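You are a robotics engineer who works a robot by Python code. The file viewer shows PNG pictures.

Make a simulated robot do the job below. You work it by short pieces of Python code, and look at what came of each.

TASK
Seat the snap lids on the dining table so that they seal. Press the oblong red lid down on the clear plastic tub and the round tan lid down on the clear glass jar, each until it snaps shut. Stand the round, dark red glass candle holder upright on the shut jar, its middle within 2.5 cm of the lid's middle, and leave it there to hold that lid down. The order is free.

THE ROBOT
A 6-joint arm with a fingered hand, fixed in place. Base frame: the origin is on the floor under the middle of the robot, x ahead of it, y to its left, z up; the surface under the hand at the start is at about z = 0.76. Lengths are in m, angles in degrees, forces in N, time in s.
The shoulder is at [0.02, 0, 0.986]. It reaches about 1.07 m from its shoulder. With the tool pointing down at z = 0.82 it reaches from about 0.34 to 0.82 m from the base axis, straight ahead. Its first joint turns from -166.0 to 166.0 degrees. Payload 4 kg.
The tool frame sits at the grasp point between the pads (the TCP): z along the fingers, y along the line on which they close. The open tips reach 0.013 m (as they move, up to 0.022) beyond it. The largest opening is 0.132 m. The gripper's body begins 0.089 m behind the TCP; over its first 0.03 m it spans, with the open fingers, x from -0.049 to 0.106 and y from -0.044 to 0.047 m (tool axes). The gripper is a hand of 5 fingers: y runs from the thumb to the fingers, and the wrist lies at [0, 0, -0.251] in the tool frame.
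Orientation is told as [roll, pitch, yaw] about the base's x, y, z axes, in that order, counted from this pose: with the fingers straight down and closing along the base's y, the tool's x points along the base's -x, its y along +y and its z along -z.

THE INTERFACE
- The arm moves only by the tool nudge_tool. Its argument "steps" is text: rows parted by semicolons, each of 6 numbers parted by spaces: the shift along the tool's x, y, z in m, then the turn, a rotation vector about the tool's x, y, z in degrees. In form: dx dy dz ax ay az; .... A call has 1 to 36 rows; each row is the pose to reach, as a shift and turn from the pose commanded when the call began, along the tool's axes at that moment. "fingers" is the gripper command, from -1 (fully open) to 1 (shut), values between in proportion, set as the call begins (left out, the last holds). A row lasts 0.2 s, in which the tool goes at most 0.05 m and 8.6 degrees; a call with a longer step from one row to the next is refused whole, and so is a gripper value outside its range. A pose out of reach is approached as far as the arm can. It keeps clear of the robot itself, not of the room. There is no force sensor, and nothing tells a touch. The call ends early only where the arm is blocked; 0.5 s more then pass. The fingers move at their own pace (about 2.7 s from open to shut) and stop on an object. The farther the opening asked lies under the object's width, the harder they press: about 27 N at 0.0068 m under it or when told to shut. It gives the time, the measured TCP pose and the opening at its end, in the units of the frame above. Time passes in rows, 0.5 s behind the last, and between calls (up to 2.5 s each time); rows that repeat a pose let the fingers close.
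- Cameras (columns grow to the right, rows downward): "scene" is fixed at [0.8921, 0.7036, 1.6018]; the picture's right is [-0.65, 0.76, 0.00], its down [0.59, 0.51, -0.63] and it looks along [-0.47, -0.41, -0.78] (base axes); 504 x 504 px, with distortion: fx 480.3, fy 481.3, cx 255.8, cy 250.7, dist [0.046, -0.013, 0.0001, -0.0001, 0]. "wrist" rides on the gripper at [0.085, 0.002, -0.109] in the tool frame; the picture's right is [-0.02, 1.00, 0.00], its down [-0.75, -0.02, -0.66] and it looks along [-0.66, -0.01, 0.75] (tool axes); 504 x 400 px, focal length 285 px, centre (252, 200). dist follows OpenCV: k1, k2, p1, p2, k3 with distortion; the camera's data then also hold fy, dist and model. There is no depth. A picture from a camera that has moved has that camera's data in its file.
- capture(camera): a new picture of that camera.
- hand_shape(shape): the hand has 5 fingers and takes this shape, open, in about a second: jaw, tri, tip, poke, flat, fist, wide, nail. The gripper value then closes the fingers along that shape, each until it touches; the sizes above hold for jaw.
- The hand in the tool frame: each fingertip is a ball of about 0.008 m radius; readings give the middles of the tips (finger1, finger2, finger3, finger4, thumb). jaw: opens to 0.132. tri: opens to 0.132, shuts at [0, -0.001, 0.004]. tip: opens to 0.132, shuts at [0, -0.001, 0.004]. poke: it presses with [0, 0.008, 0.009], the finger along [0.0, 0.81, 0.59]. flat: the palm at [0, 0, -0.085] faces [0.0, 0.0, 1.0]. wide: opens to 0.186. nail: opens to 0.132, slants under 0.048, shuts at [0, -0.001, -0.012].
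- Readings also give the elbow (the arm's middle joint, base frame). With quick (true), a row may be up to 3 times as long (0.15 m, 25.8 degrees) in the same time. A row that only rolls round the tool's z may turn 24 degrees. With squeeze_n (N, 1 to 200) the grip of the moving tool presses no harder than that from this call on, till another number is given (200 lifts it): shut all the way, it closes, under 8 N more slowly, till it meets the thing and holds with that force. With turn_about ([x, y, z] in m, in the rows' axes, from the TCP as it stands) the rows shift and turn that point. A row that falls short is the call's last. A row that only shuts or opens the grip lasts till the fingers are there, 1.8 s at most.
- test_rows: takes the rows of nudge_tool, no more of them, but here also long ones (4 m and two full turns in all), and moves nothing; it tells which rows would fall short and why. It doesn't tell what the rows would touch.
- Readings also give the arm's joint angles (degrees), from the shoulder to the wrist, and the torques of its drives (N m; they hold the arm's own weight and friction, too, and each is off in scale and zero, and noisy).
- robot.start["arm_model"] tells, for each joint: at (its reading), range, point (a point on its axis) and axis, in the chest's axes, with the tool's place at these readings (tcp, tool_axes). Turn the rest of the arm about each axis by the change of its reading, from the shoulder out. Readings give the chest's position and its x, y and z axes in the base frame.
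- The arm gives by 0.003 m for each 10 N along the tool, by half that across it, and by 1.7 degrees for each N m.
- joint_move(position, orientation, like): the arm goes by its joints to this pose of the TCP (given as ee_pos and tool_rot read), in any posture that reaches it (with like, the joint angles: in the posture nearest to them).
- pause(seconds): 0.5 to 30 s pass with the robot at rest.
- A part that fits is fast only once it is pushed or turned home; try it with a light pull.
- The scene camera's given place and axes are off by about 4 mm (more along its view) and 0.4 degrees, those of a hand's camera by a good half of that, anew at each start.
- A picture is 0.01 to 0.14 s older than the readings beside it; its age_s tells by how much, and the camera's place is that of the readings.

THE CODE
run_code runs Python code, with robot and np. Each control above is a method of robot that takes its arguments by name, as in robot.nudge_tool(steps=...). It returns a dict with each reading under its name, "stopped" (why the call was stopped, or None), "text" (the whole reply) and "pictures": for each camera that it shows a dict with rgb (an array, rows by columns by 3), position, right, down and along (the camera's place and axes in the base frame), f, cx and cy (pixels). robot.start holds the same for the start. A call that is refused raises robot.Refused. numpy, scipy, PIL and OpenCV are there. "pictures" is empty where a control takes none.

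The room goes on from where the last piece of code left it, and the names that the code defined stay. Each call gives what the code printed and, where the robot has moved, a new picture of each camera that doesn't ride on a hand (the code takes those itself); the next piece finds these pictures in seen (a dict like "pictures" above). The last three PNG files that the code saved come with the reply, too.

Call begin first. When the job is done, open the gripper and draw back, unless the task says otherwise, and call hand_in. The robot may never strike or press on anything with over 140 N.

Request:
begin()

```text
The code runs in /workdir/runs/start0.
t: 0.0
ee_pos: [0.4167, 0.1215, 1.0529]
tool_rot: [0.0, 0.1, 0.0]
width: 0.1318
shape: jaw
fingertips: [[0.0352, 0.0744, 0.0042], [0.0116, 0.0744, 0.0048], [-0.0122, 0.0734, 0.0052], [-0.0351, 0.0735, 0.0051], [-0.0003, -0.0756, 0.0032]]
joint angles: [-16.9, 5.0, 0.0, 112.7, 0.0, 62.3, -73.1]
joint torques: [-1.39, -14.84, 0.18, -9.18, 0.14, 0.26, 0.09]
elbow: [0.095, 0.0249, 1.4339]
chest position: [-0.0, 0.0006, 0.9863]
chest axes: [[1.0, 0.0, 0.0], [0.0, 1.0, 0.0], [0.0, 0.0, 1.0]]
at 0 s; pictures: scene
```

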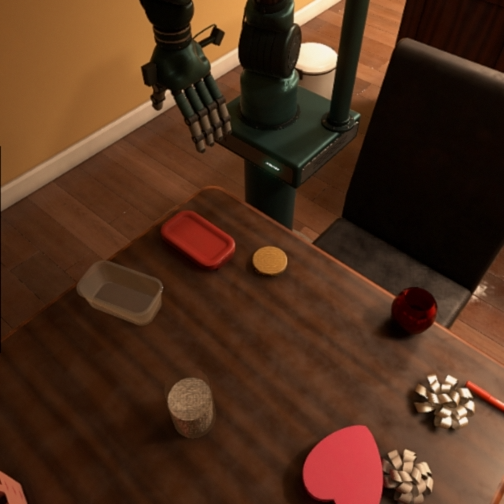

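```python
import json, cv2
from PIL import Image
print({k:(v if k!='pictures' else list(v.keys())) for k,v in robot.start.items()})
r=robot.capture(camera='wrist'); print(r['text'])
p=r['pictures']['wrist']; print({k:v for k,v in p.items() if k!='rgb'})
Image.fromarray(p['rgb']).resize((1008,800),Image.LANCZOS).save('w.png')
s=robot.capture(camera='scene')['pictures']['scene']; print({k:v for k,v in s.items() if k!='rgb'})
Image.fromarray(s['rgb']).resize((1512,1512),Image.LANCZOS).save('s.png')
```

```text
{'stopped': None, 'text': 't: 0.0\nee_pos: [0.4167, 0.1215, 1.0529]\ntool_rot: [0.0, 0.1, 0.0]\nwidth: 0.1318\nshape: jaw\nfingertips: [[0.0352, 0.0744, 0.0042], [0.0116, 0.0744, 0.0048], [-0.0122, 0.0734, 0.0052], [-0.0351, 0.0735, 0.0051], [-0.0003, -0.0756, 0.0032]]\njoint angles: [-16.9, 5.0, 0.0, 112.7, 0.0, 62.3, -73.1]\njoint torques: [-1.39, -14.84, 0.18, -9.18, 0.14, 0.26, 0.09]\nelbow: [0.095, 0.0249, 1.4339]\nchest position: [-0.0, 0.0006, 0.9863]\nchest axes: [[1.0, 0.0, 0.0], [0.0, 1.0, 0.0], [0.0, 0.0, 1.0]]', 't': 0.0, 'ee_pos': [0.4167, 0.1215, 1.0529], 'tool_rot': [0.0, 0.1, 0.0], 'width': 0.1318, 'shape': 'jaw', 'fingertips': [[0.0352, 0.0744, 0.0042], [0.0116, 0.0744, 0.0048], [-0.0122, 0.0734, 0.0052], [-0.0351, 0.0735, 0.0051], [-0.0003, -0.0756, 0.0032]], 'joint angles': [-16.9, 5.0, 0.0, 112.7, 0.0, 62.3, -73.1], 'joint torques': [-1.39, -14.84, 0.18, -9.18, 0.14, 0.26, 0.09], 'elbow': [0.095, 0.0249, 1.4339], 'chest position': [-0.0, 0.0006, 0.9863], 'chest axes': [[1.0, 0.0, 0.0], [0.0, 1.0, 0.0], [0.0, 0.0, 1.0]], 'pictures': ['scene', 'wrist'], 'arm_model': {'at': [-16.93, 4.98, 0.0, 112.69, 0.0, 62.33, -73.07], 'range': [[-164.0, 164.0], [-84.0, 118.0], [0.0, 0.0], [2.0, 147.0], [-84.0, 84.0], [-115.0, 115.0], [-172.0, 172.0]], 'point': [[0.02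, 0.0, -0.1761], [0.02, 0.0, 0.0], [0.0313, 0.0034, 0.1359], [0.0962, 0.0232, 0.4495], [0.3456, 0.0991, 0.3584], [0.4168, 0.1208, 0.3193], [0.4168, 0.1208, 0.2493]], 'axis': [[0.0, 0.0, -1.0], [-0.2912, 0.9567, 0.0], [0.0, 0.0, 0.0], [-0.2912, 0.9567, 0.0], [-0.4442, -0.1352, -0.8857], [-0.2913, 0.9566, 0.0], [0.0, 0.0, -1.0]], 'slides': [False, False, False, False, False, False, False], 'tcp': [0.4168, 0.1208, 0.068], 'tool_axes': [[-1.0, -0.0001, 0.0], [-0.0001, 1.0, 0.0], [0.0, 0.0, -1.0]]}}
taken
{'position': array([0.331 , 0.1221, 1.1624]), 'right': array([ 0.0199,  0.9998, -0.0013]), 'down': array([ 0.7534, -0.0141,  0.6574]), 'along': array([ 0.6573, -0.014 , -0.7535]), 'f': 285.3, 'cx': 252.0, 'cy': 200.0, 'age_s': 0.047}
{'position': array([0.8921, 0.7036, 1.6018]), 'right': array([-0.6512,  0.7589,  0.    ]), 'down': array([ 0.5923,  0.5083, -0.6251]), 'along': array([-0.4744, -0.4071, -0.7805]), 'f': 480.3, 'cx': 255.8, 'cy': 250.7, 'fy': 481.3, 'dist': array([ 0.046 , -0.013 ,  0.0001, -0.0001,  0.    ]), 'model': 'radial', 'age_s': 0.062}
at 0 s; pictures: w.png, s.png
```

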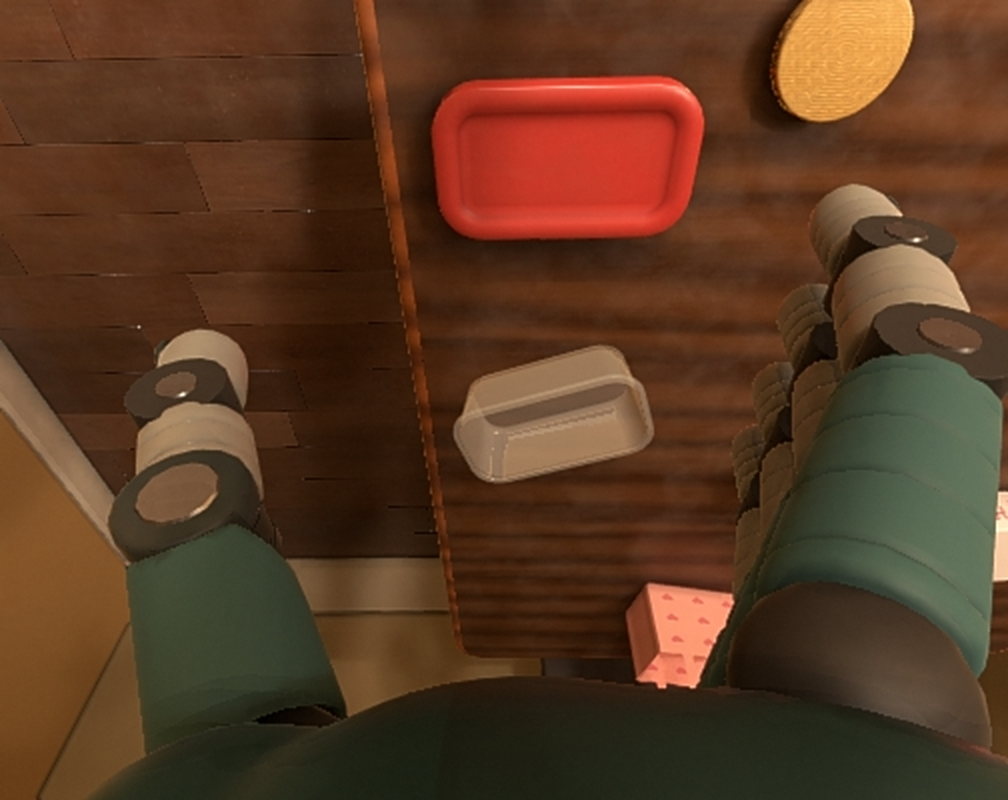

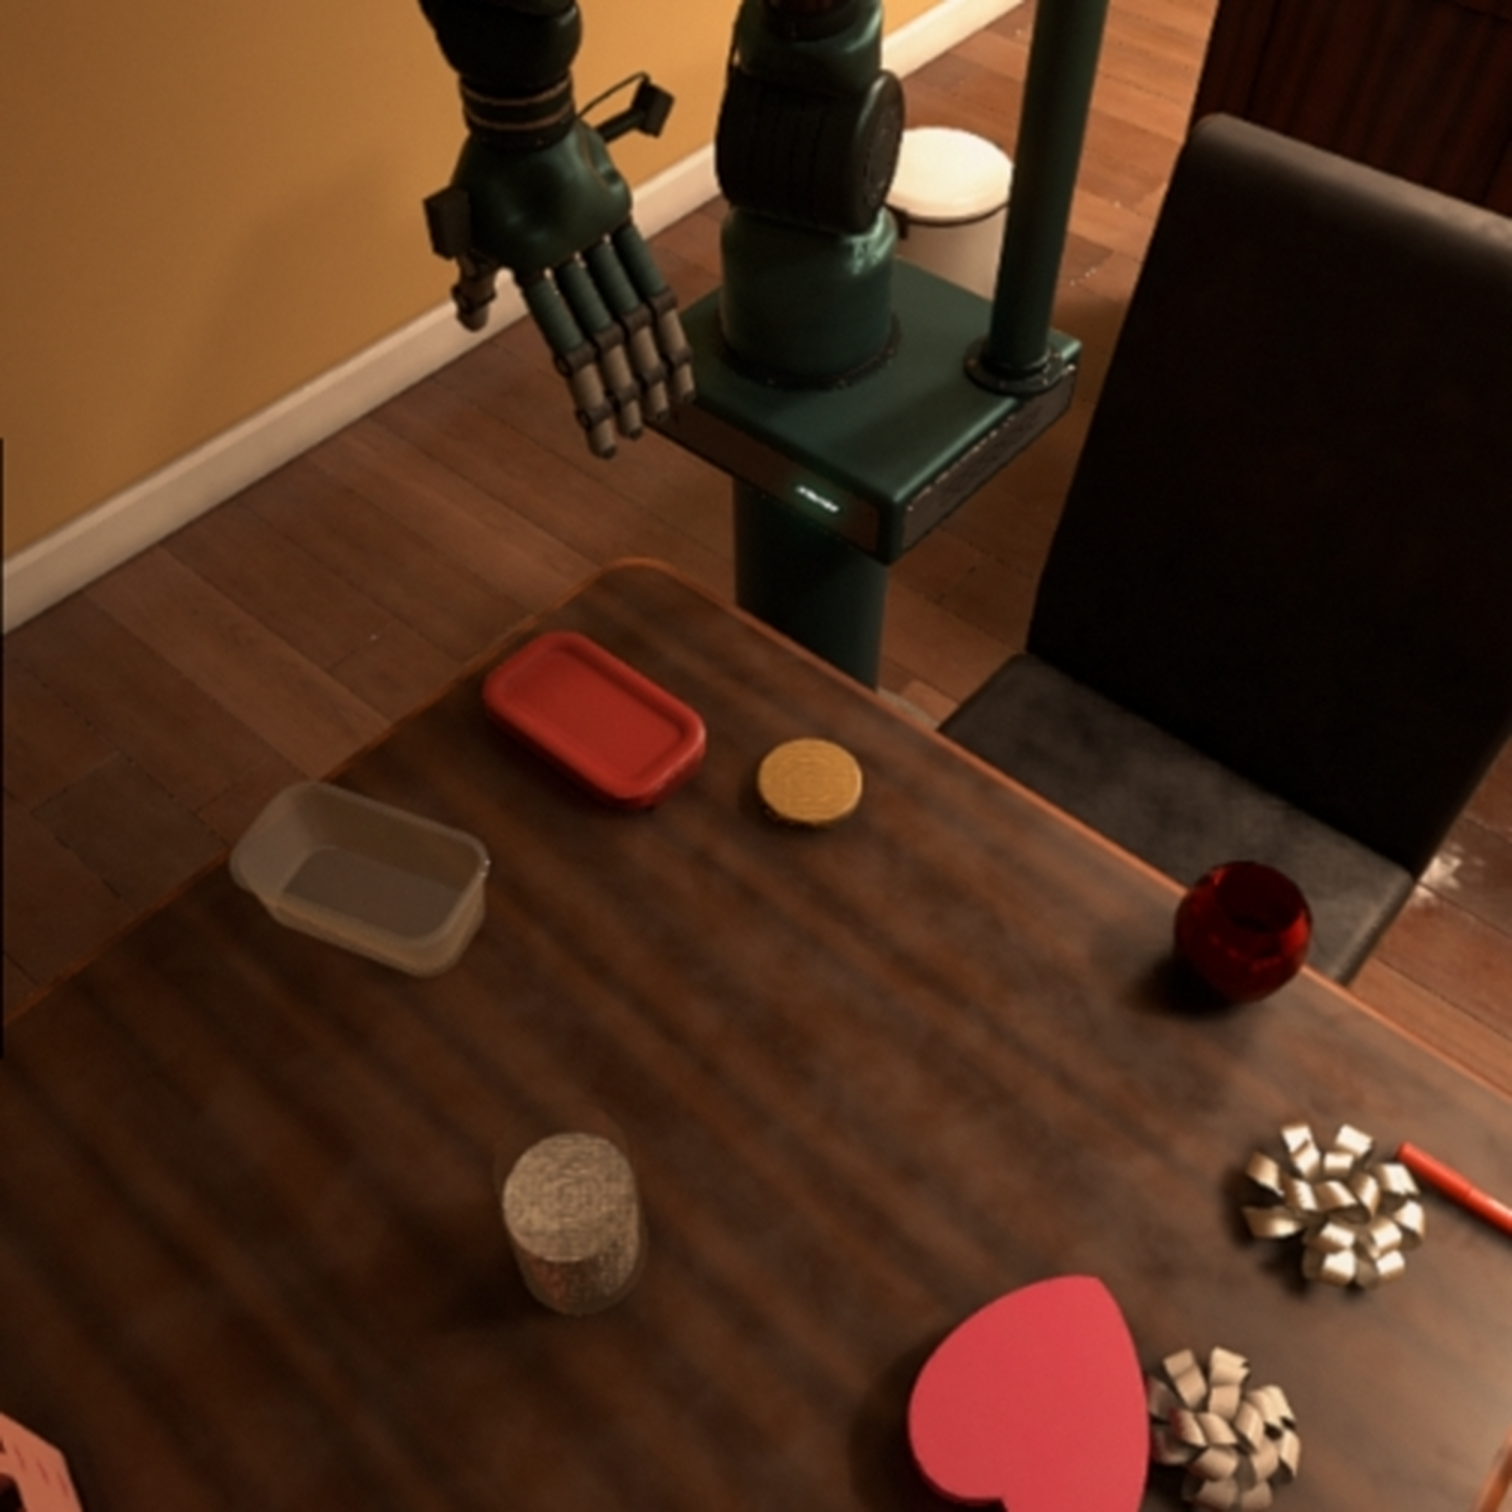

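```python
from scipy.spatial.transform import Rotation as Rot
R0=np.diag([-1.,1,-1])
def Rof(rpy): return Rot.from_euler('xyz',rpy,degrees=True).as_matrix()@R0
def rpyof(R): return Rot.from_matrix(R@R0.T).as_euler('xyz',degrees=True)
def ray(p,u,v):
    f=p['f'];fy=p.get('fy',f)
    x=(u-p['cx'])/f;y=(v-p['cy'])/fy
    if 'dist' in p and p['dist'] is not None:
        K=np.array([[f,0,p['cx']],[0,fy,p['cy']],[0,0,1]])
        x,y=cv2.undistortPoints(np.array([[[u,v]]],float),K,np.array(p['dist']))[0,0]
    d=np.array(p['along'])+x*np.array(p['right'])+y*np.array(p['down'])
    return np.array(p['position']),d/np.linalg.norm(d)
def bp(p,u,v,z):
    o,d=ray(p,u,v);return o+d*(z-o[2])/d[2]
def proj(p,P):
    P=np.atleast_2d(P)-p['position']
    z=P@p['along'];x=P@p['right']/z;y=P@p['down']/z
    if 'dist' in p and p['dist'] is not None:
        k=p['dist'];r2=x*x+y*y;s=1+k[0]*r2+k[1]*r2**2
        x,y=x*s+2*k[2]*x*y+k[3]*(r2+2*x*x),y*s+k[2]*(r2+2*y*y)+2*k[3]*x*y
    return np.c_[x*p['f']+p['cx'],y*p.get('fy',p['f'])+p['cy']]
def tri(obs):
    A=np.zeros((3,3));b=np.zeros(3)
    for p,u,v in obs:
        o,d=ray(p,u,v);M=np.eye(3)-np.outer(d,d);A+=M;b+=M@o
    X=np.linalg.solve(A,b)
    return X,[np.round(proj(p,X)[0]-[u,v],1) for p,u,v in obs]
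np.set_printoptions(precision=4,suppress=True,linewidth=150)
S0=s;W0=p
print('red',tri([(S0,595/3,712/3),(W0,568/2,158/2)]))
print('tan',tri([(S0,810/3,779/3),(W0,846/2,50/2)]))
print('tub',tri([(S0,360/3,868/3),(W0,554/2,428/2)]))
for n,u,v,z in [('jar top',570,1195,.84),('jar bottom',583,1260,.76),('candle',1242,932,.80),('heart',1030,1400,.8),('corner',635,560,.76)]:
    print(n,bp(S0,u/3,v/3,z))
def crop(p,box,k,name,gain=1):
    im=Image.fromarray(np.clip(255*(p['rgb']/255.)**(1/gain),0,255).astype('uint8')).crop(box); im.resize((im.width*k,im.height*k),Image.BICUBIC).save(name)
crop(S0,(140,340,250,450),8,'a.png',1.5)
crop(S0,(360,260,470,370),8,'b.png',1.5)
crop(S0,(60,190,300,340),5,'c.png',1.5)
```

```text
red (array([0.4533, 0.1596, 0.7909]), [array([-0., -0.]), array([ 0., -0.])])
tan (array([0.3969, 0.3164, 0.7863]), [array([-0.9,  0.2]), array([ 1.6, -1.4])])
tub (array([0.6624, 0.1568, 0.819 ]), [array([ 0., -0.]), array([-0.,  0.])])
jar top [0.7314 0.4248 0.84  ]
jar bottom [0.7366 0.429  0.76  ]
candle [0.318  0.6144 0.8   ]
heart [0.643 0.67  0.8  ]
corner [0.2966 0.0466 0.76  ]
at 0 s; pictures: a.png, b.png, c.png
```

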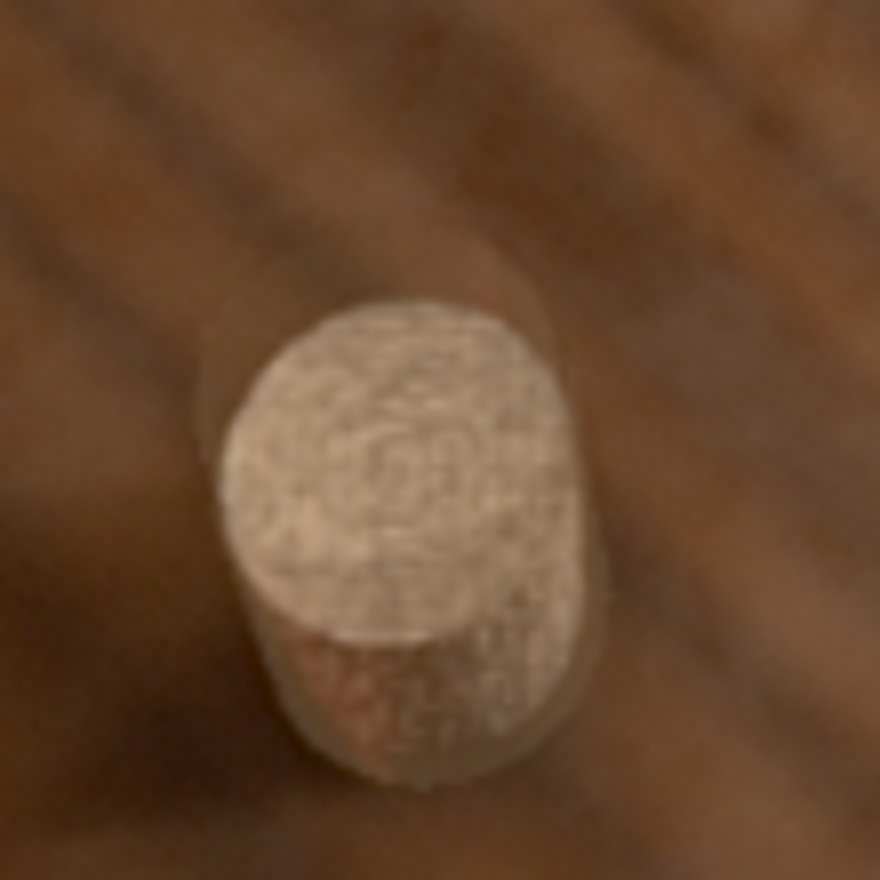

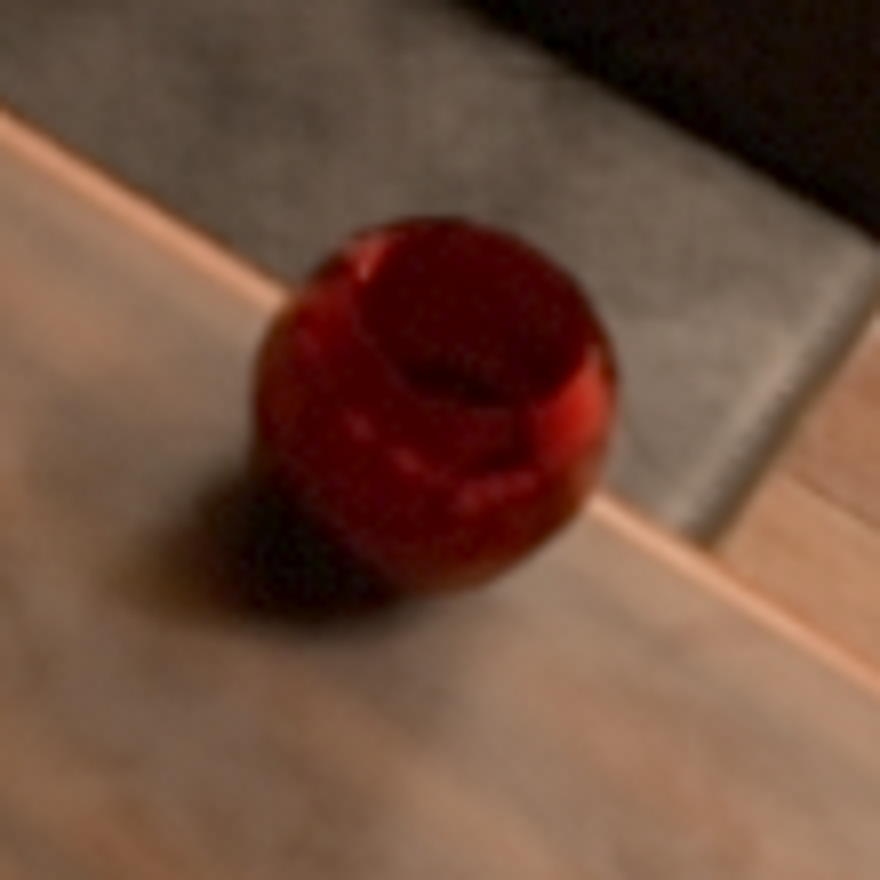

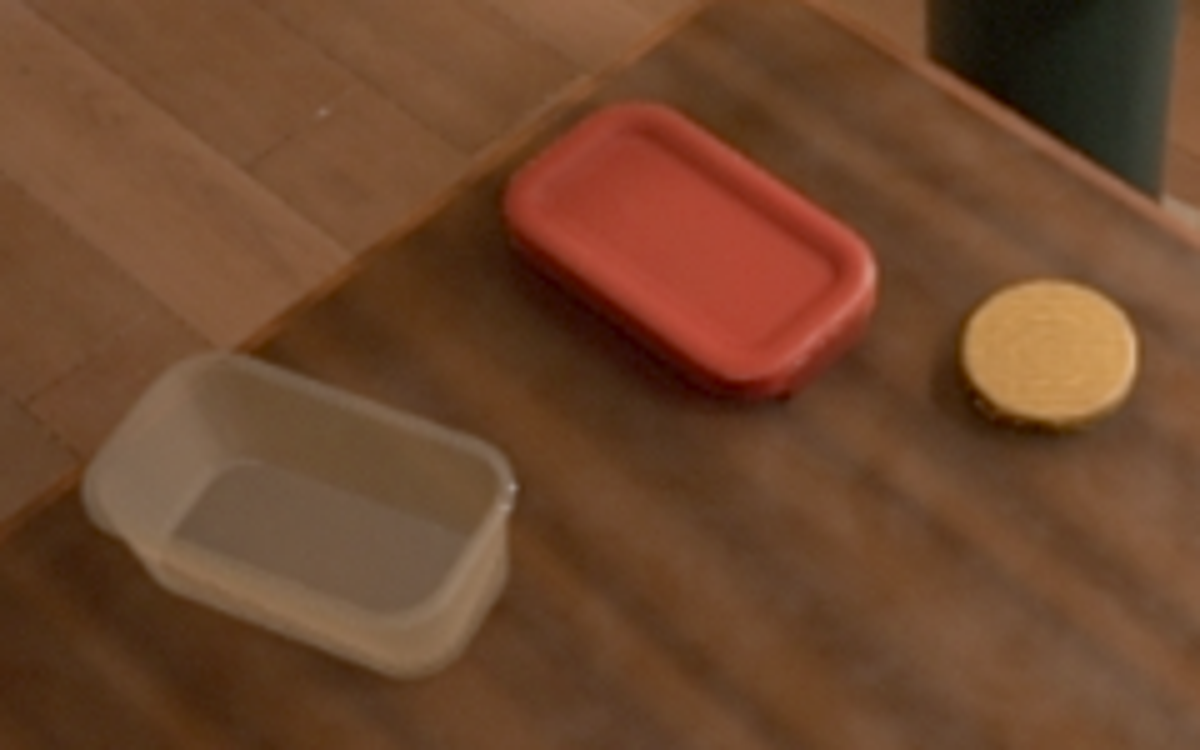

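```python
cmd={'P':np.array([0.4168,0.1214,1.0535]),'R':Rof([0,0,0])}
last={'r':robot.start}
def rows_to(P,R,vmax=0.03,amax=6.,hold=0,P0=None,Rs=None):
    P0=cmd['P'];Rs=cmd['R']
    d=Rs.T@(np.array(P)-P0); rv=Rot.from_matrix(Rs.T@R).as_rotvec(degrees=True)
    n=max(1,int(np.ceil(max(np.linalg.norm(d)/vmax,np.linalg.norm(rv)/amax)-1e-9)))
    return n,d,rv
def fmt(rows): return '; '.join(' '.join('%.5f'%x for x in r) for r in rows)
def show(r):
    print('t',r['t'],'pos',r['ee_pos'],'rot',r['tool_rot'],'w',r['width'],'err',np.round(1000*(np.array(r['ee_pos'])-cmd['P']),1),'stop',r['stopped'])
def move(P=None,rpy=None,R=None,v=0.03,a=6.,hold=1,quiet=False,**kw):
    P=cmd['P'].copy() if P is None else np.array(P,float)
    if R is None: R=cmd['R'] if rpy is None else Rof(rpy)
    while True:
        n,d,rv=rows_to(P,R,v,a)
        m=min(n,30)
        rows=[np.r_[d,rv]*(i+1)/n for i in range(m)]
        if m==n: rows+= [rows[-1]]*hold
        r=robot.nudge_tool(steps=fmt(rows[:36]),**kw); last['r']=r
        e=rows[-1]
        cmd['P']=cmd['P']+cmd['R']@e[:3]; cmd['R']=cmd['R']@Rot.from_rotvec(e[3:],degrees=True).as_matrix()
        if r['stopped']:
            show(r); print(r['text']); raise RuntimeError('stopped')
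        if m==n: break
    if not quiet: show(r)
    return r
def test(P,rpy=None,R=None):
    if R is None: R=Rof(rpy)
    n,d,rv=rows_to(P,R)
    print(robot.test_rows(steps=fmt([np.r_[d,rv]]))['text'])
pics={}
def cap(name,cam='wrist',k=2,gain=1,save=True):
    p=robot.capture(camera=cam)['pictures'][cam]; pics[name]=p
    if save: crop(p,(0,0,p['rgb'].shape[1],p['rgb'].shape[0]),k,name+'.png',gain)
    return p
pics['S0']=S0;pics['W0']=W0
move([0.42,0.16,0.93],[0,0,0]); cap('w1')
move([0.40,0.29,0.93],[0,15,0]); cap('w2')
print(last['r']['text'])
```

```text
t 1.6 pos [0.42, 0.1584, 0.93] rot [0.0, 0.1, 0.0] w 0.1318 err [ 0.  -1.6  0. ] stop None
t 3.1 pos [0.399, 0.2917, 0.9315] rot [-0.3, 14.8, 0.1] w 0.1318 err [-1.   1.7  1.5] stop None
t: 3.1
ee_pos: [0.399, 0.2917, 0.9315]
tool_rot: [-0.3, 14.8, 0.1]
width: 0.1318
shape: jaw
fingertips: [[0.0352, 0.0744, 0.0042], [0.0116, 0.0744, 0.0048], [-0.0122, 0.0734, 0.0052], [-0.0351, 0.0735, 0.0051], [-0.0003, -0.0756, 0.0032]]
joint angles: [-30.8, 26.2, 0.0, 104.8, -15.5, 60.9, -46.5]
joint torques: [-1.4, -23.97, 0.76, -8.09, -0.2, 0.39, 0.04]
elbow: [0.2224, 0.1208, 1.374]
joints allow a turn about the tool's z of: [210.0, -120.0]
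chest position: [-0.0, 0.0006, 0.9863]
chest axes: [[1.0, 0.0, 0.0], [0.0, 1.0, 0.0], [0.0, 0.0, 1.0]]
at 3 s; pictures: scene, w1.png, w2.png
```

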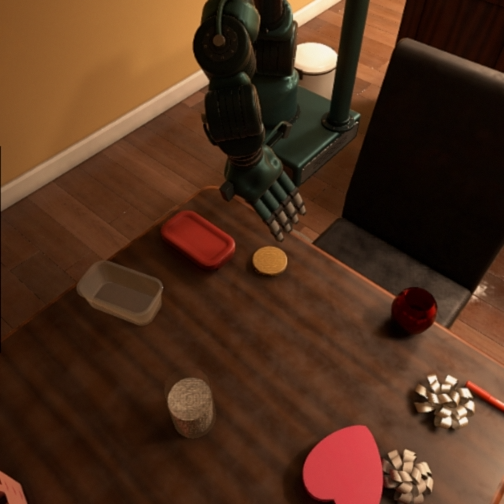

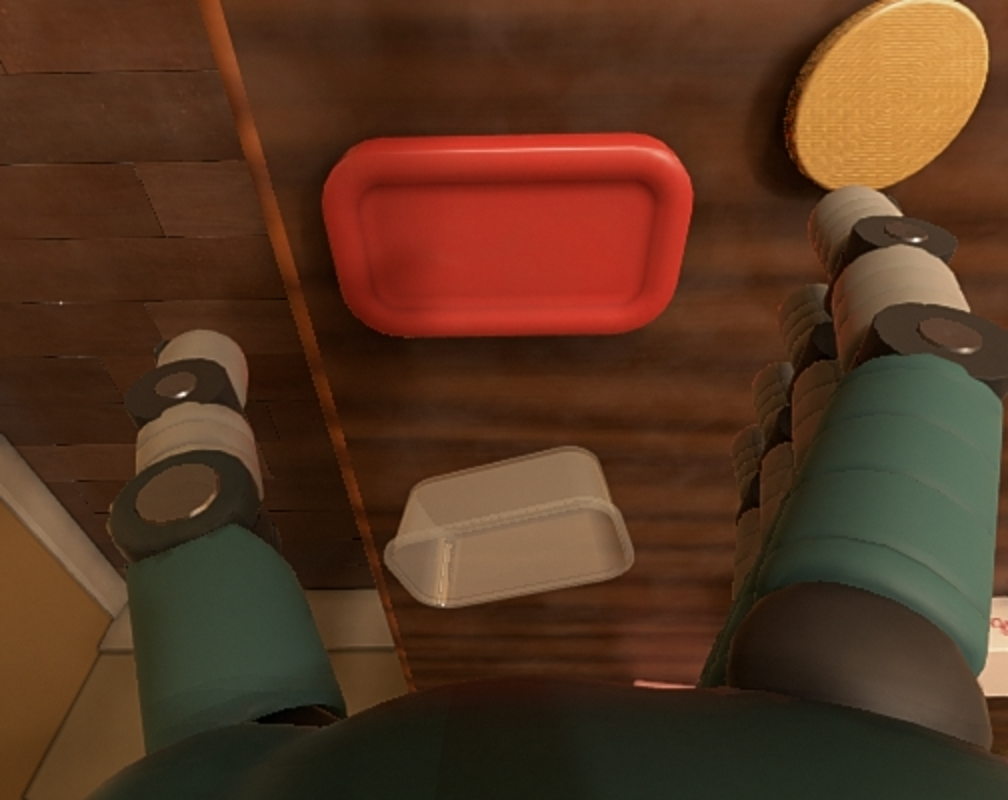

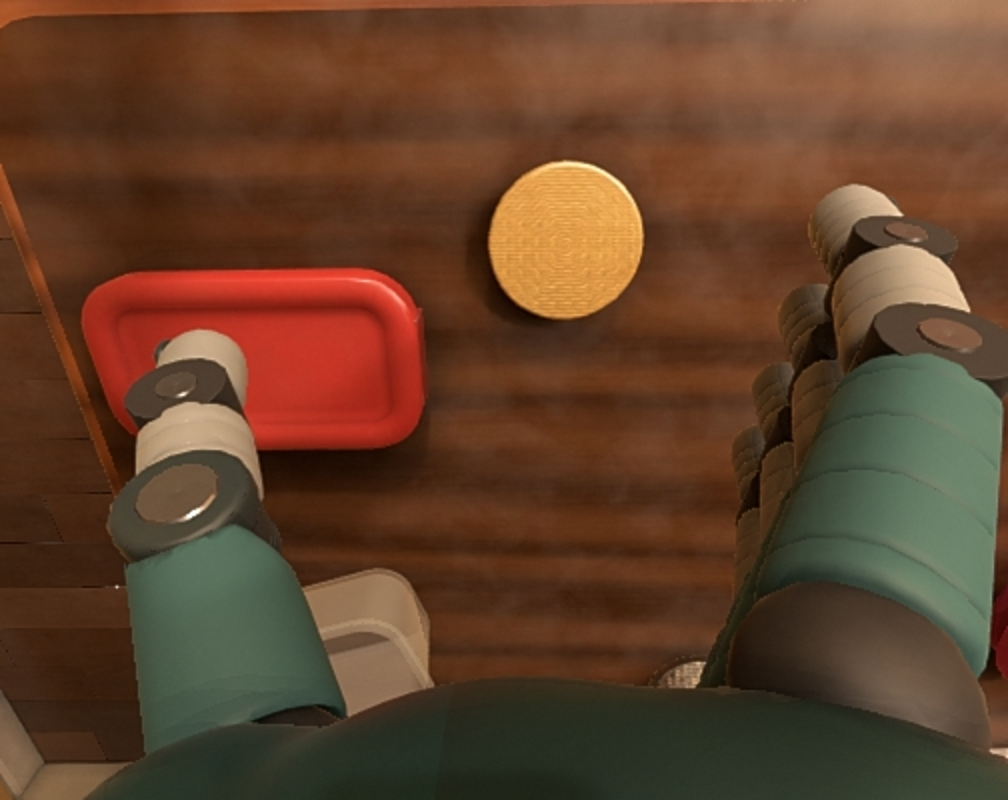

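```python
move([0.58,0.16,0.93],[0,15,0]); cap('w3')
move([0.62,0.16,0.90],[0,0,0]); cap('w4')
test([0.64,0.37,0.95],[0,0,30])
move([0.64,0.37,0.95],[0,0,30]); cap('w5',gain=1.3)
```

```text
t 5.2 pos [0.5809, 0.1604, 0.9291] rot [0.2, 14.9, 0.1] w 0.1318 err [ 0.9  0.4 -0.9] stop None
t 6.4 pos [0.6199, 0.16, 0.9004] rot [0.0, 0.0, 0.0] w 0.1318 err [-0.1  0.   0.4] stop None
every row is in reach
fingertips at the last pose, as now bent (base frame): [[0.573, 0.416, 0.945], [0.593, 0.427, 0.945], [0.613, 0.439, 0.945], [0.633, 0.451, 0.945], [0.678, 0.304, 0.947]]
t 8.5 pos [0.6413, 0.3686, 0.9511] rot [-0.1, 0.2, 29.9] w 0.1318 err [ 1.3 -1.4  1.1] stop None
at 9 s; pictures: scene, w3.png, w4.png, w5.png
```

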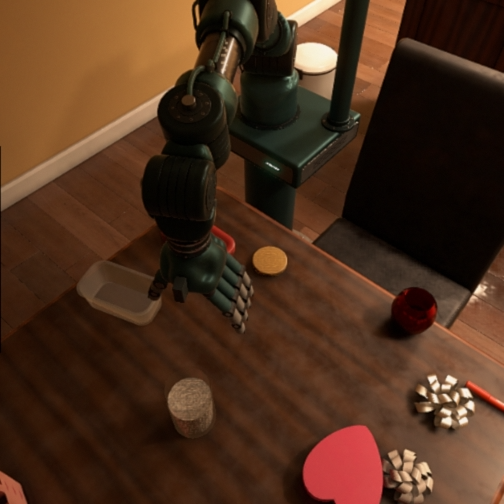

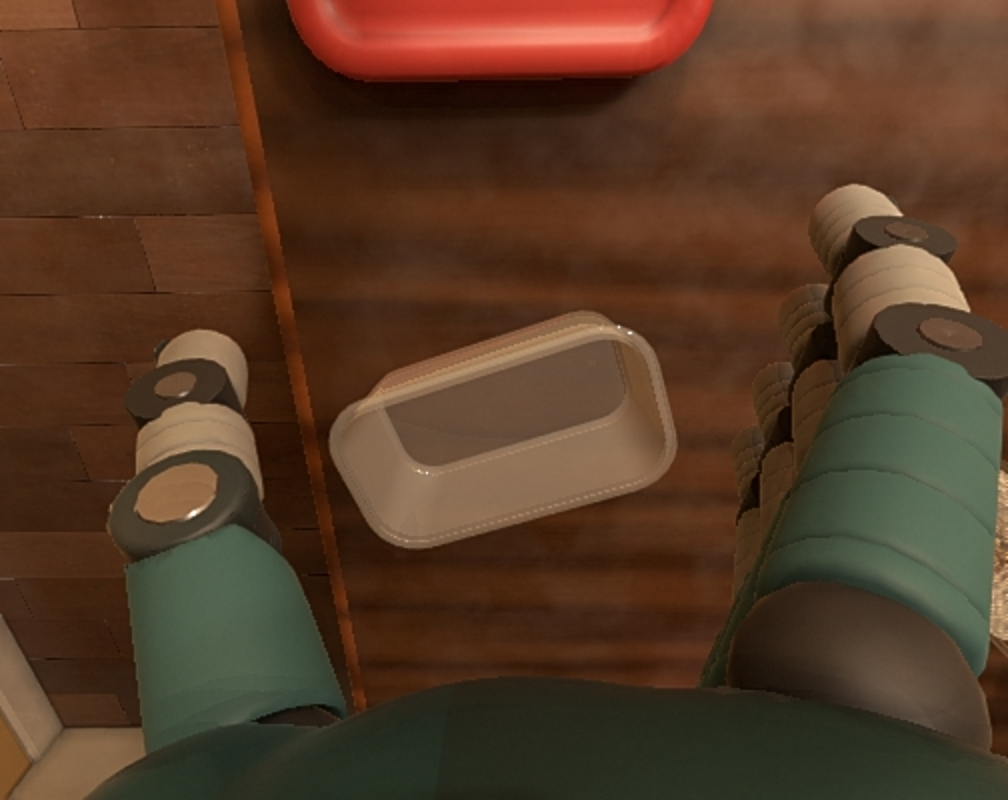

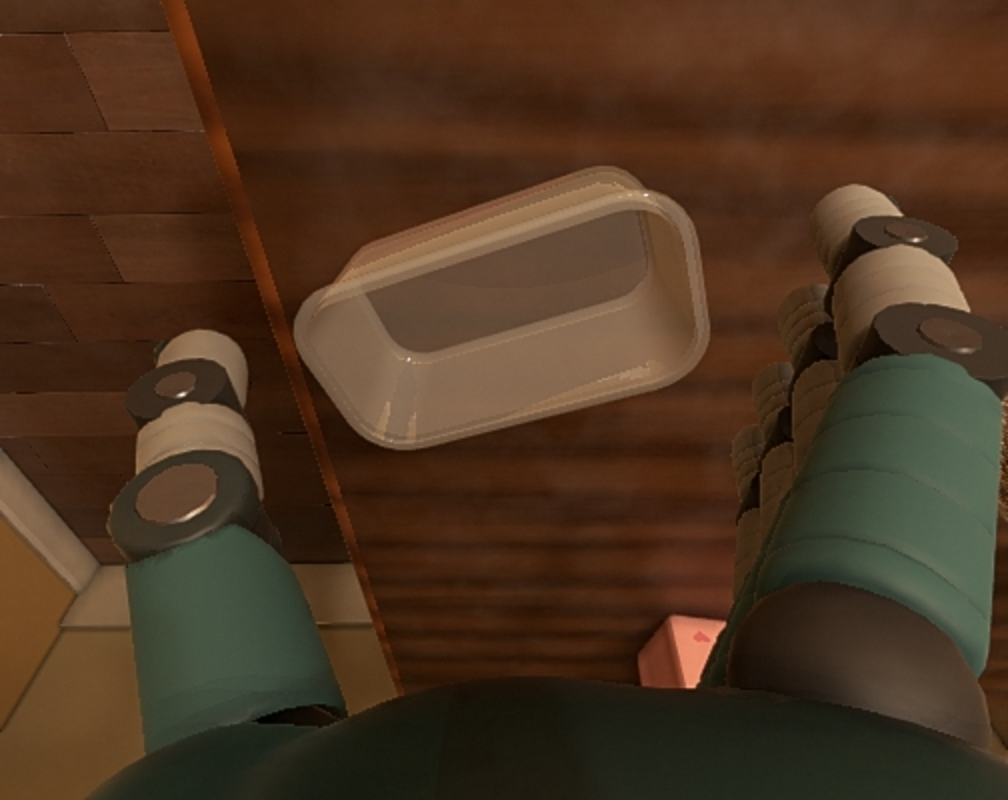

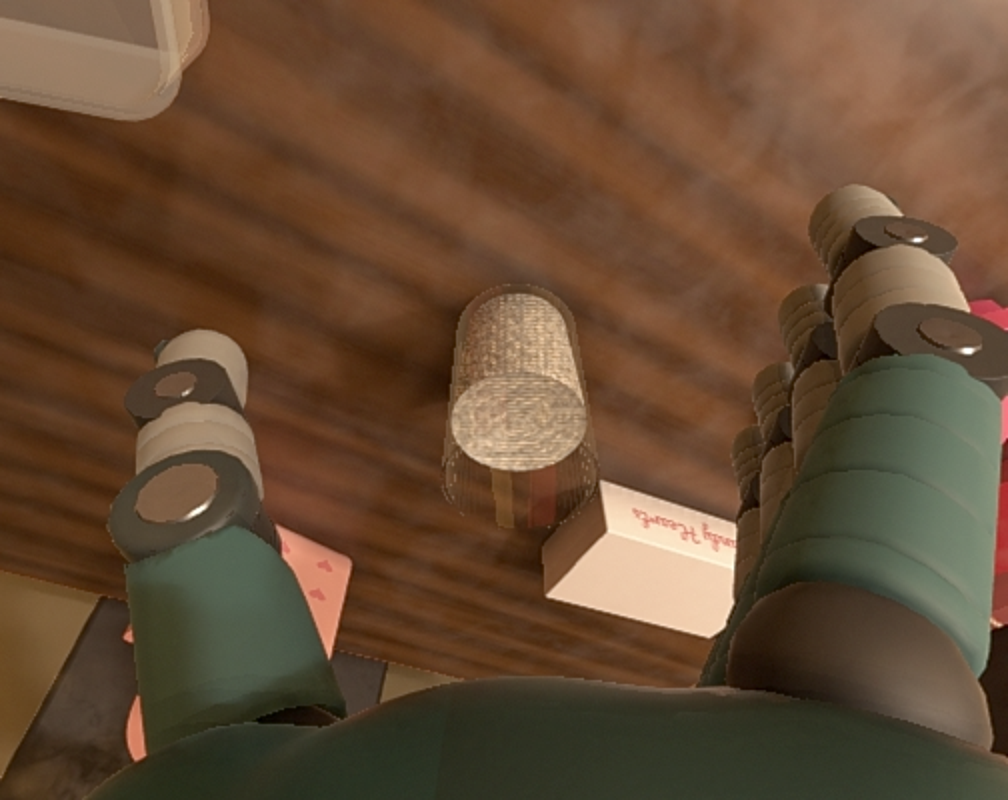

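```python
def RL(yaw,lean):  # lean>0: fingers lean outward (toward -tool x), about the closing axis
    return Rot.from_euler('z',yaw,degrees=True).as_matrix()@Rot.from_euler('y',-lean,degrees=True).as_matrix()@R0
crop(pics['w5'],(190,125,330,285),6,'a.png',1.4)
move([0.68,0.395,0.94],R=RL(30,0)); cap('w6',save=False)
crop(pics['w6'],(160,70,360,270),5,'b.png',1.4)
move([0.62,0.36,0.88],R=RL(30,25)); cap('w7',gain=1.3)
```

```text
t 9.4 pos [0.6804, 0.3929, 0.9391] rot [0.0, 0.3, 29.8] w 0.1318 err [ 0.4 -2.1 -0.9] stop None
t 11.0 pos [0.6211, 0.359, 0.8808] rot [0.0, -25.0, 29.8] w 0.1318 err [ 1.1 -1.   0.8] stop None
at 11 s; pictures: scene, a.png, b.png, w7.png
```

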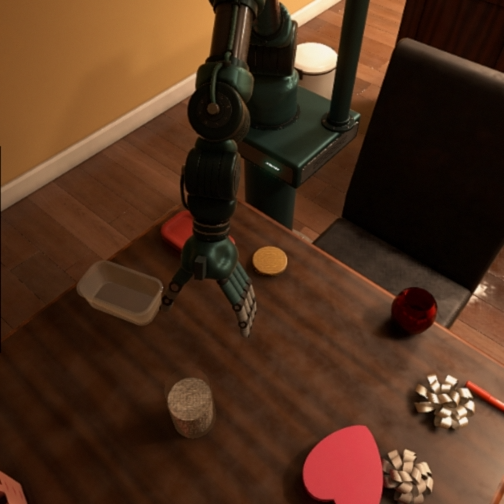

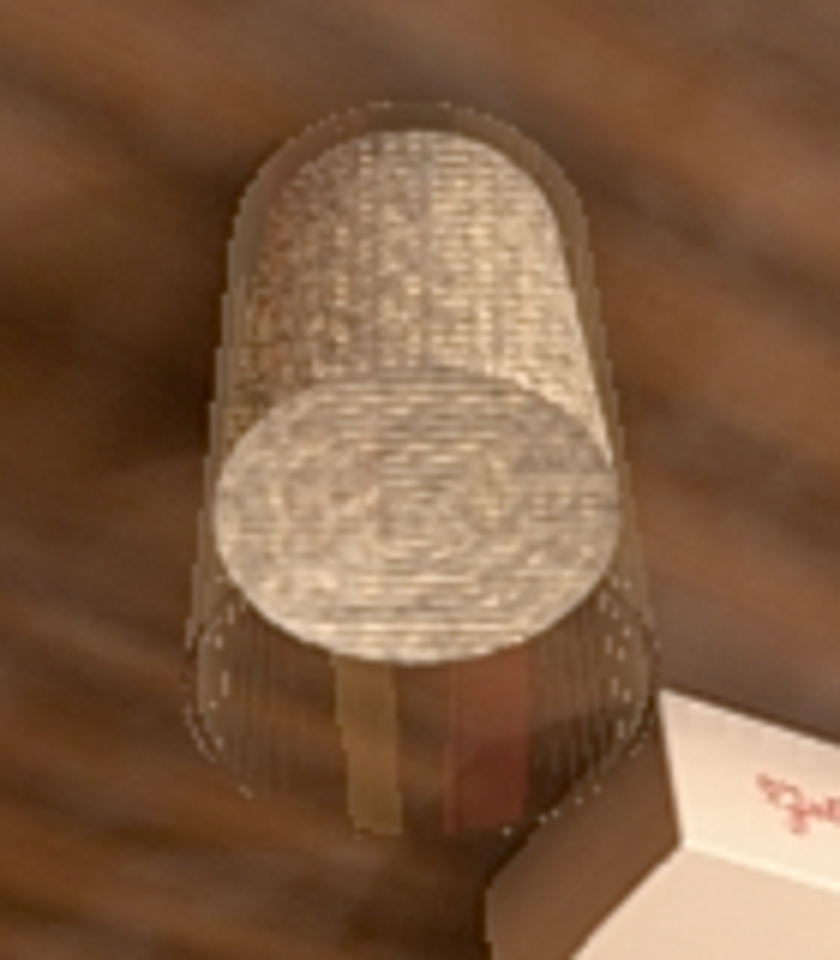

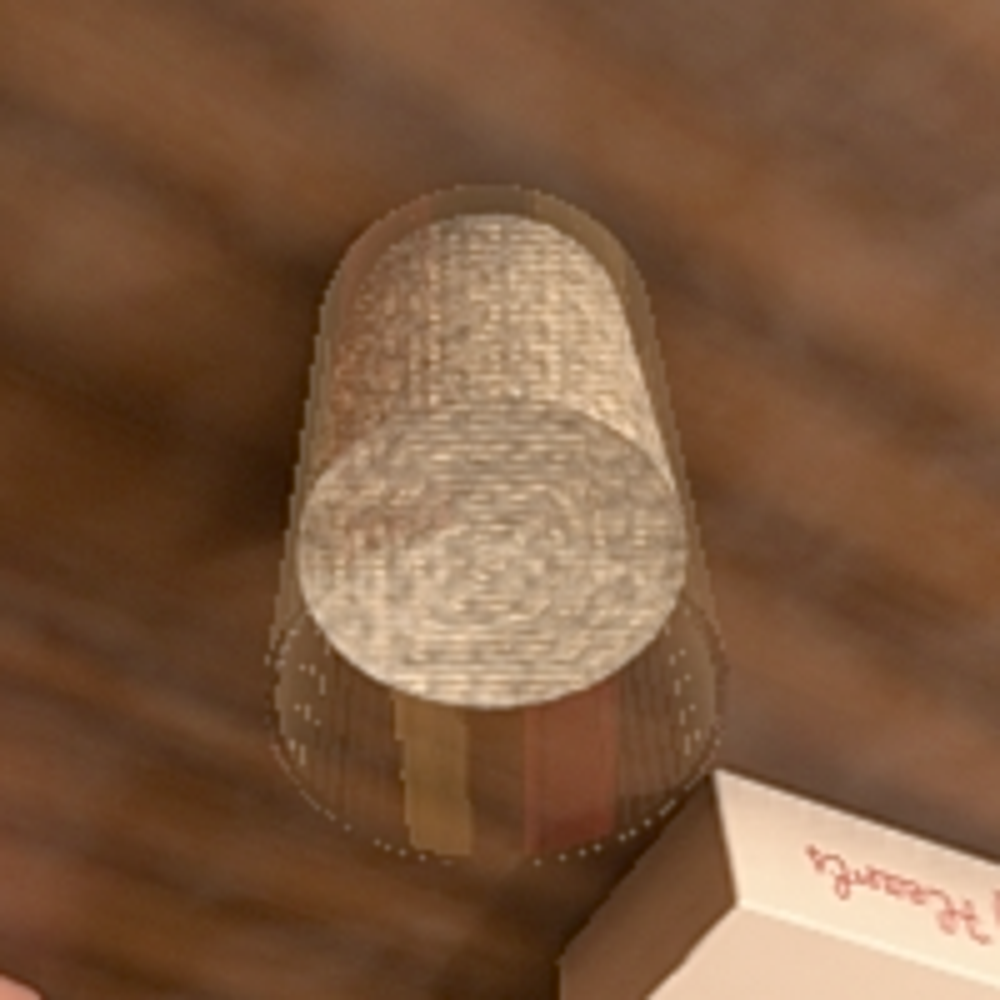

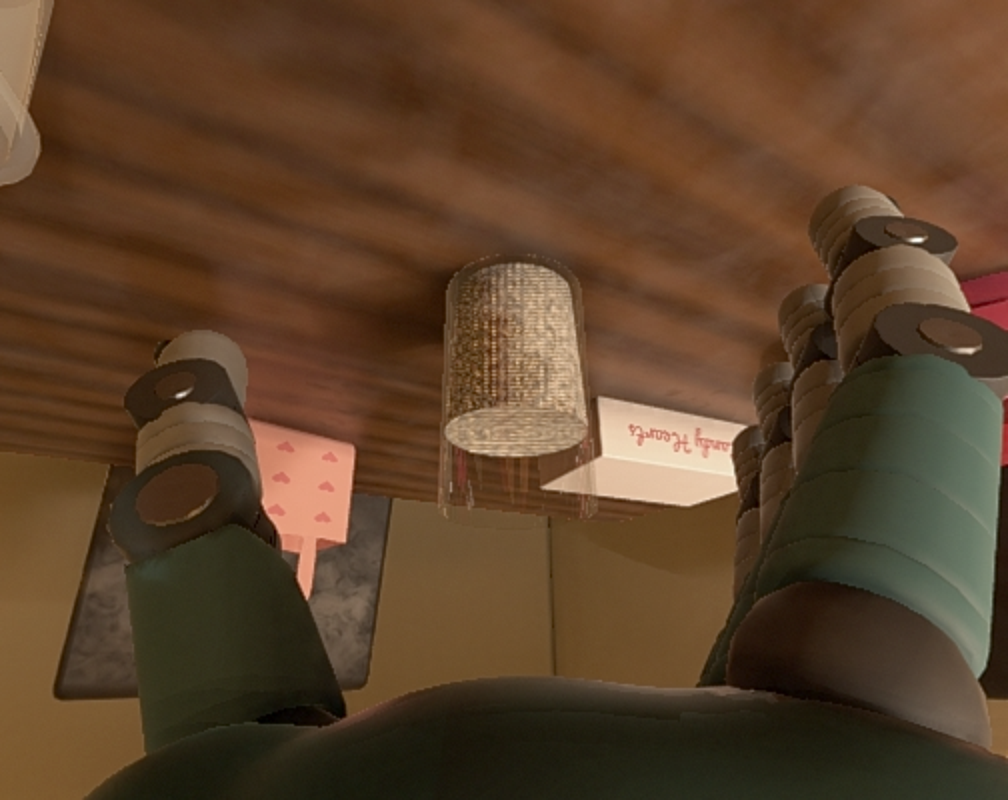

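```python
crop(pics['w7'],(190,110,330,280),6,'a.png',1.4)
move([0.64,0.36,0.96],R=RL(30,10))
test([0.69,0.33,0.93],R=RL(75,5))
move([0.69,0.33,0.93],R=RL(75,5)); cap('w8',gain=1.3)
move([0.55,0.36,0.96],R=RL(0,0))
test([0.46,0.42,0.93],R=RL(-70,10))
test([0.46,0.42,0.85],R=RL(-100,35))
print(last['r']['text'])
```

```text
t 12.2 pos [0.6399, 0.3594, 0.9612] rot [0.1, -9.7, 30.0] w 0.1318 err [-0.1 -0.6  1.2] stop None
every row is in reach
fingertips at the last pose, as now bent (base frame): [[0.61, 0.315, 0.922], [0.616, 0.337, 0.924], [0.622, 0.36, 0.926], [0.628, 0.383, 0.928], [0.764, 0.31, 0.927]]
t 14.3 pos [0.6901, 0.327, 0.9301] rot [0.0, -5.1, 74.9] w 0.1318 err [ 0.1 -3.   0.1] stop None
t 17.3 pos [0.5499, 0.3597, 0.9597] rot [-0.1, -0.1, -0.1] w 0.1318 err [-0.1 -0.3 -0.3] stop None
every row is in reach
fingertips at the last pose, as now bent (base frame): [[0.518, 0.476, 0.919], [0.526, 0.455, 0.923], [0.534, 0.433, 0.927], [0.542, 0.411, 0.931], [0.389, 0.393, 0.927]]
would fall short: row 1 (row 1: joint 4 at its end (1 is at the shoulder); short by 0.035 m and 24.0 degrees; another posture of the arm reaches the last pose)
fingertips at the last pose, as now bent (base frame): [[0.537, 0.432, 0.826], [0.534, 0.413, 0.839], [0.531, 0.394, 0.853], [0.527, 0.375, 0.866], [0.385, 0.431, 0.848]]
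t: 17.3
ee_pos: [0.5499, 0.3597, 0.9597]
tool_rot: [-0.1, -0.1, -0.1]
width: 0.1318
shape: jaw
fingertips: [[0.0352, 0.0744, 0.0042], [0.0116, 0.0744, 0.0048], [-0.0122, 0.0734, 0.0052], [-0.0351, 0.0735, 0.0051], [-0.0003, -0.0756, 0.0032]]
joint angles: [-34.2, 36.0, 0.0, 79.7, 0.3, 64.3, -55.9]
joint torques: [-0.94, -28.31, 0.59, -9.95, 0.17, 0.32, 0.04]
elbow: [0.2671, 0.17, 1.3307]
joints allow a turn about the tool's z of: [220.0, -110.0]
chest position: [-0.0, 0.0006, 0.9863]
chest axes: [[1.0, 0.0, 0.0], [0.0, 1.0, 0.0], [0.0, 0.0, 1.0]]
at 17 s; pictures: scene, a.png, w8.png
```

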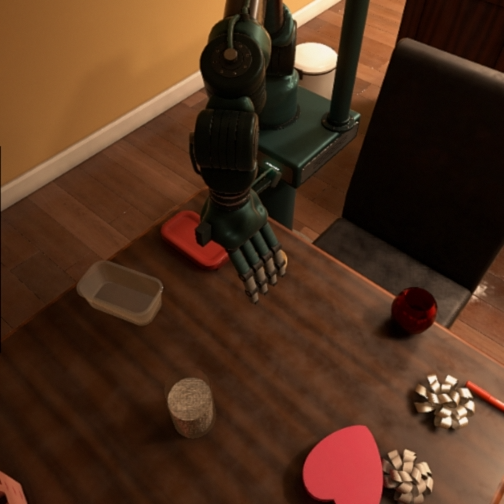

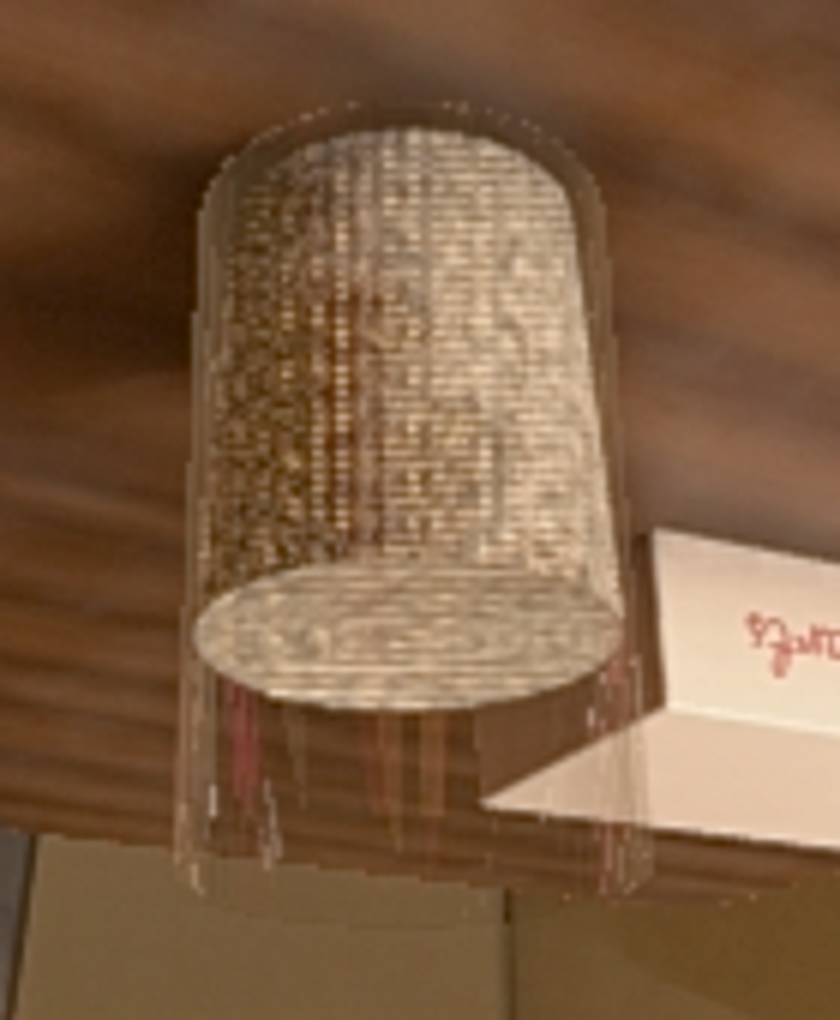

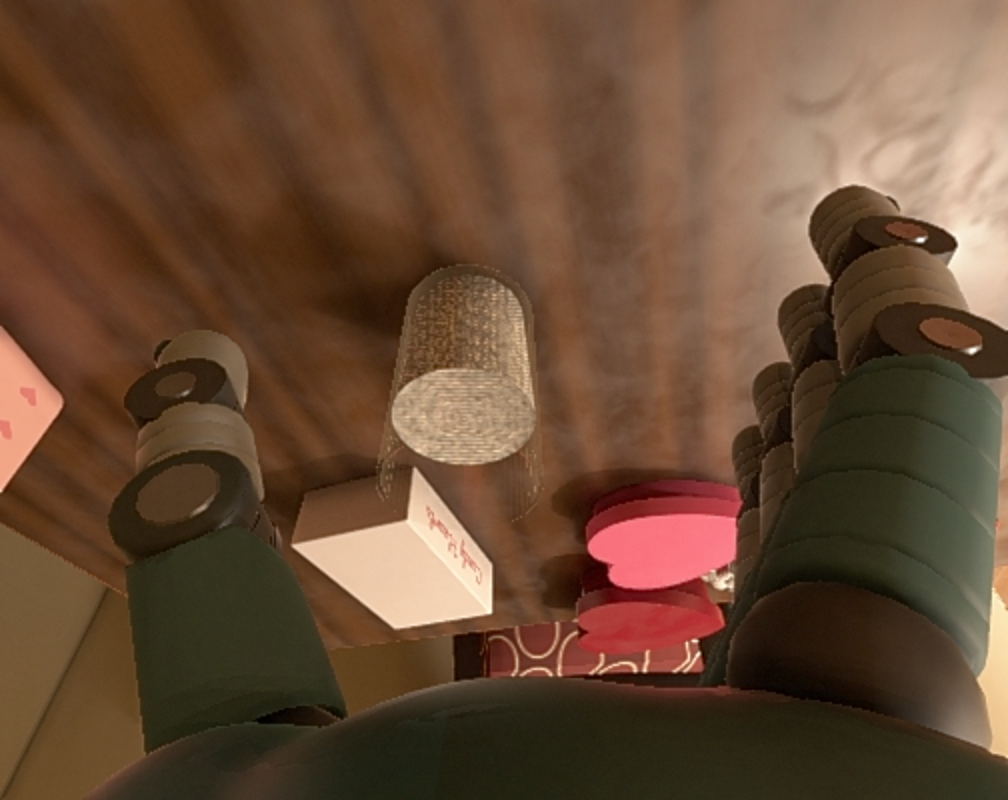

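```python
from scipy.optimize import least_squares
AM=robot.start['arm_model'];CH=np.array([0,0.0006,0.9863])
def fk(q):
    R=np.eye(3);t=np.zeros(3);pts=[]
    for i in range(7):
        a=np.array(AM['axis'][i]);p=np.array(AM['point'][i]);pts.append(R@p+t+CH)
        if np.linalg.norm(a)<.5: continue
        Ri=Rot.from_rotvec(a/np.linalg.norm(a)*(q[i]-AM['at'][i]),degrees=True).as_matrix()
        t=t+R@(p-Ri@p);R=R@Ri
    return R@np.array(AM['tcp'])+t+CH,R@np.array(AM['tool_axes']).T,pts
def ik(P,R,q0=None):
    q0=np.array(last['r']['joint angles'] if q0 is None else q0,float);idx=[0,1,3,4,5,6]
    def f(x):
        q=np.zeros(7);q[idx]=x;p,r,_=fk(q)
        return np.r_[(p-P)*1000,Rot.from_matrix(r@R.T).as_rotvec(degrees=True)*4]
    s=least_squares(f,q0[idx]);q=np.zeros(7);q[idx]=s.x
    return np.round(q,1),round(float(np.linalg.norm(s.fun)),2)
print(fk(last['r']['joint angles'])[0])
for P,y,l in [([0.46,0.42,0.86],-70,25),([0.43,0.42,0.85],-90,20),([0.735,0.427,0.88],30,10),([0.735,0.427,0.88],30,15),([0.735,0.427,0.95],30,15),([0.735,0.427,0.95],30,20),([0.735,0.427,1.0],30,20),([0.4,0.316,0.78],38,15),([0.4,0.316,0.78],38,20),([0.318,0.614,0.8],63,15),([0.453,0.16,0.78],90,0),([0.453,0.16,0.78],-90,0),([0.66,0.16,0.83],108,0),([0.66,0.16,0.83],-72,0)]:
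    print(P,y,l,ik(P,RL(y,l)))
move([0.43,0.42,0.93],R=RL(-80,10)); cap('w9')
move([0.43,0.42,0.85],R=RL(-85,18)); cap('w10')
```

```text
[0.5493 0.3591 0.9606]
[0.46, 0.42, 0.86] -70 25 (array([-57.2,  48.2,   0. ,  79.4,  43.9,  61. ,  -0.1]), 0.0)
[0.43, 0.42, 0.85] -90 20 (array([-54.4,  45.9,   0. ,  83.2,  27.9,  64.8,  30.5]), 0.0)
[0.735, 0.427, 0.88] 30 10 (array([-30.9,  65.2,   0. ,  33.4,   0.5,  71.4, -89.6]), 0.0)
[0.735, 0.427, 0.88] 30 15 (array([-30.9,  59.6,   0. ,  46.2,   0.5,  59.2, -89.5]), 0.0)
[0.735, 0.427, 0.95] 30 15 (array([-31. ,  58.3,   0. ,  37.9,   0.7,  68.8, -89.7]), 0.0)
[0.735, 0.427, 0.95] 30 20 (array([-31. ,  53.4,   0. ,  49.2,   0.6,  57.4, -89.6]), 0.0)
[0.735, 0.427, 1.0] 30 20 (array([-31. ,  52.9,   0. ,  42.3,   0.8,  64.8, -89.8]), 0.0)
[0.4, 0.316, 0.78] 38 15 (array([-40.1,  32.4,   0. , 129.2,   0.5,   3.5, -88. ]), 0.0)
[0.4, 0.316, 0.78] 38 20 (array([-40.2,  32. ,   0. , 132.8,   0.8,  -4.8, -87.9]), 0.0)
[0.318, 0.614, 0.8] 63 15 (array([-64.3,  44.6,   0. ,  93.4,   0.4,  26.9, -89. ]), 0.0)
[0.453, 0.16, 0.78] 90 0 (array([ -20.2,   33.4,    0. ,  123.5,    0. ,   23.2, -159.8]), 0.0)
[0.453, 0.16, 0.78] -90 0 (array([-20.2,  33.4,   0. , 123.5,   0. ,  23.2,  20.2]), 0.0)
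[0.66, 0.16, 0.83] 108 0 (array([ -14. ,   46. ,    0. ,   82.6,    0. ,   51.4, -184. ]), 0.0)
[0.66, 0.16, 0.83] -72 0 (array([-14. ,  46. ,   0. ,  82.6,   0. ,  51.4,  -4. ]), 0.0)
t 20.6 pos [0.4308, 0.4191, 0.9308] rot [0.0, -10.3, -80.2] w 0.1318 err [ 0.8 -0.9  0.8] stop None
t 21.7 pos [0.431, 0.4188, 0.8479] rot [-0.3, -17.9, -85.1] w 0.1318 err [ 1.  -1.2 -2.1] stop None
at 22 s; pictures: scene, w9.png, w10.png
```

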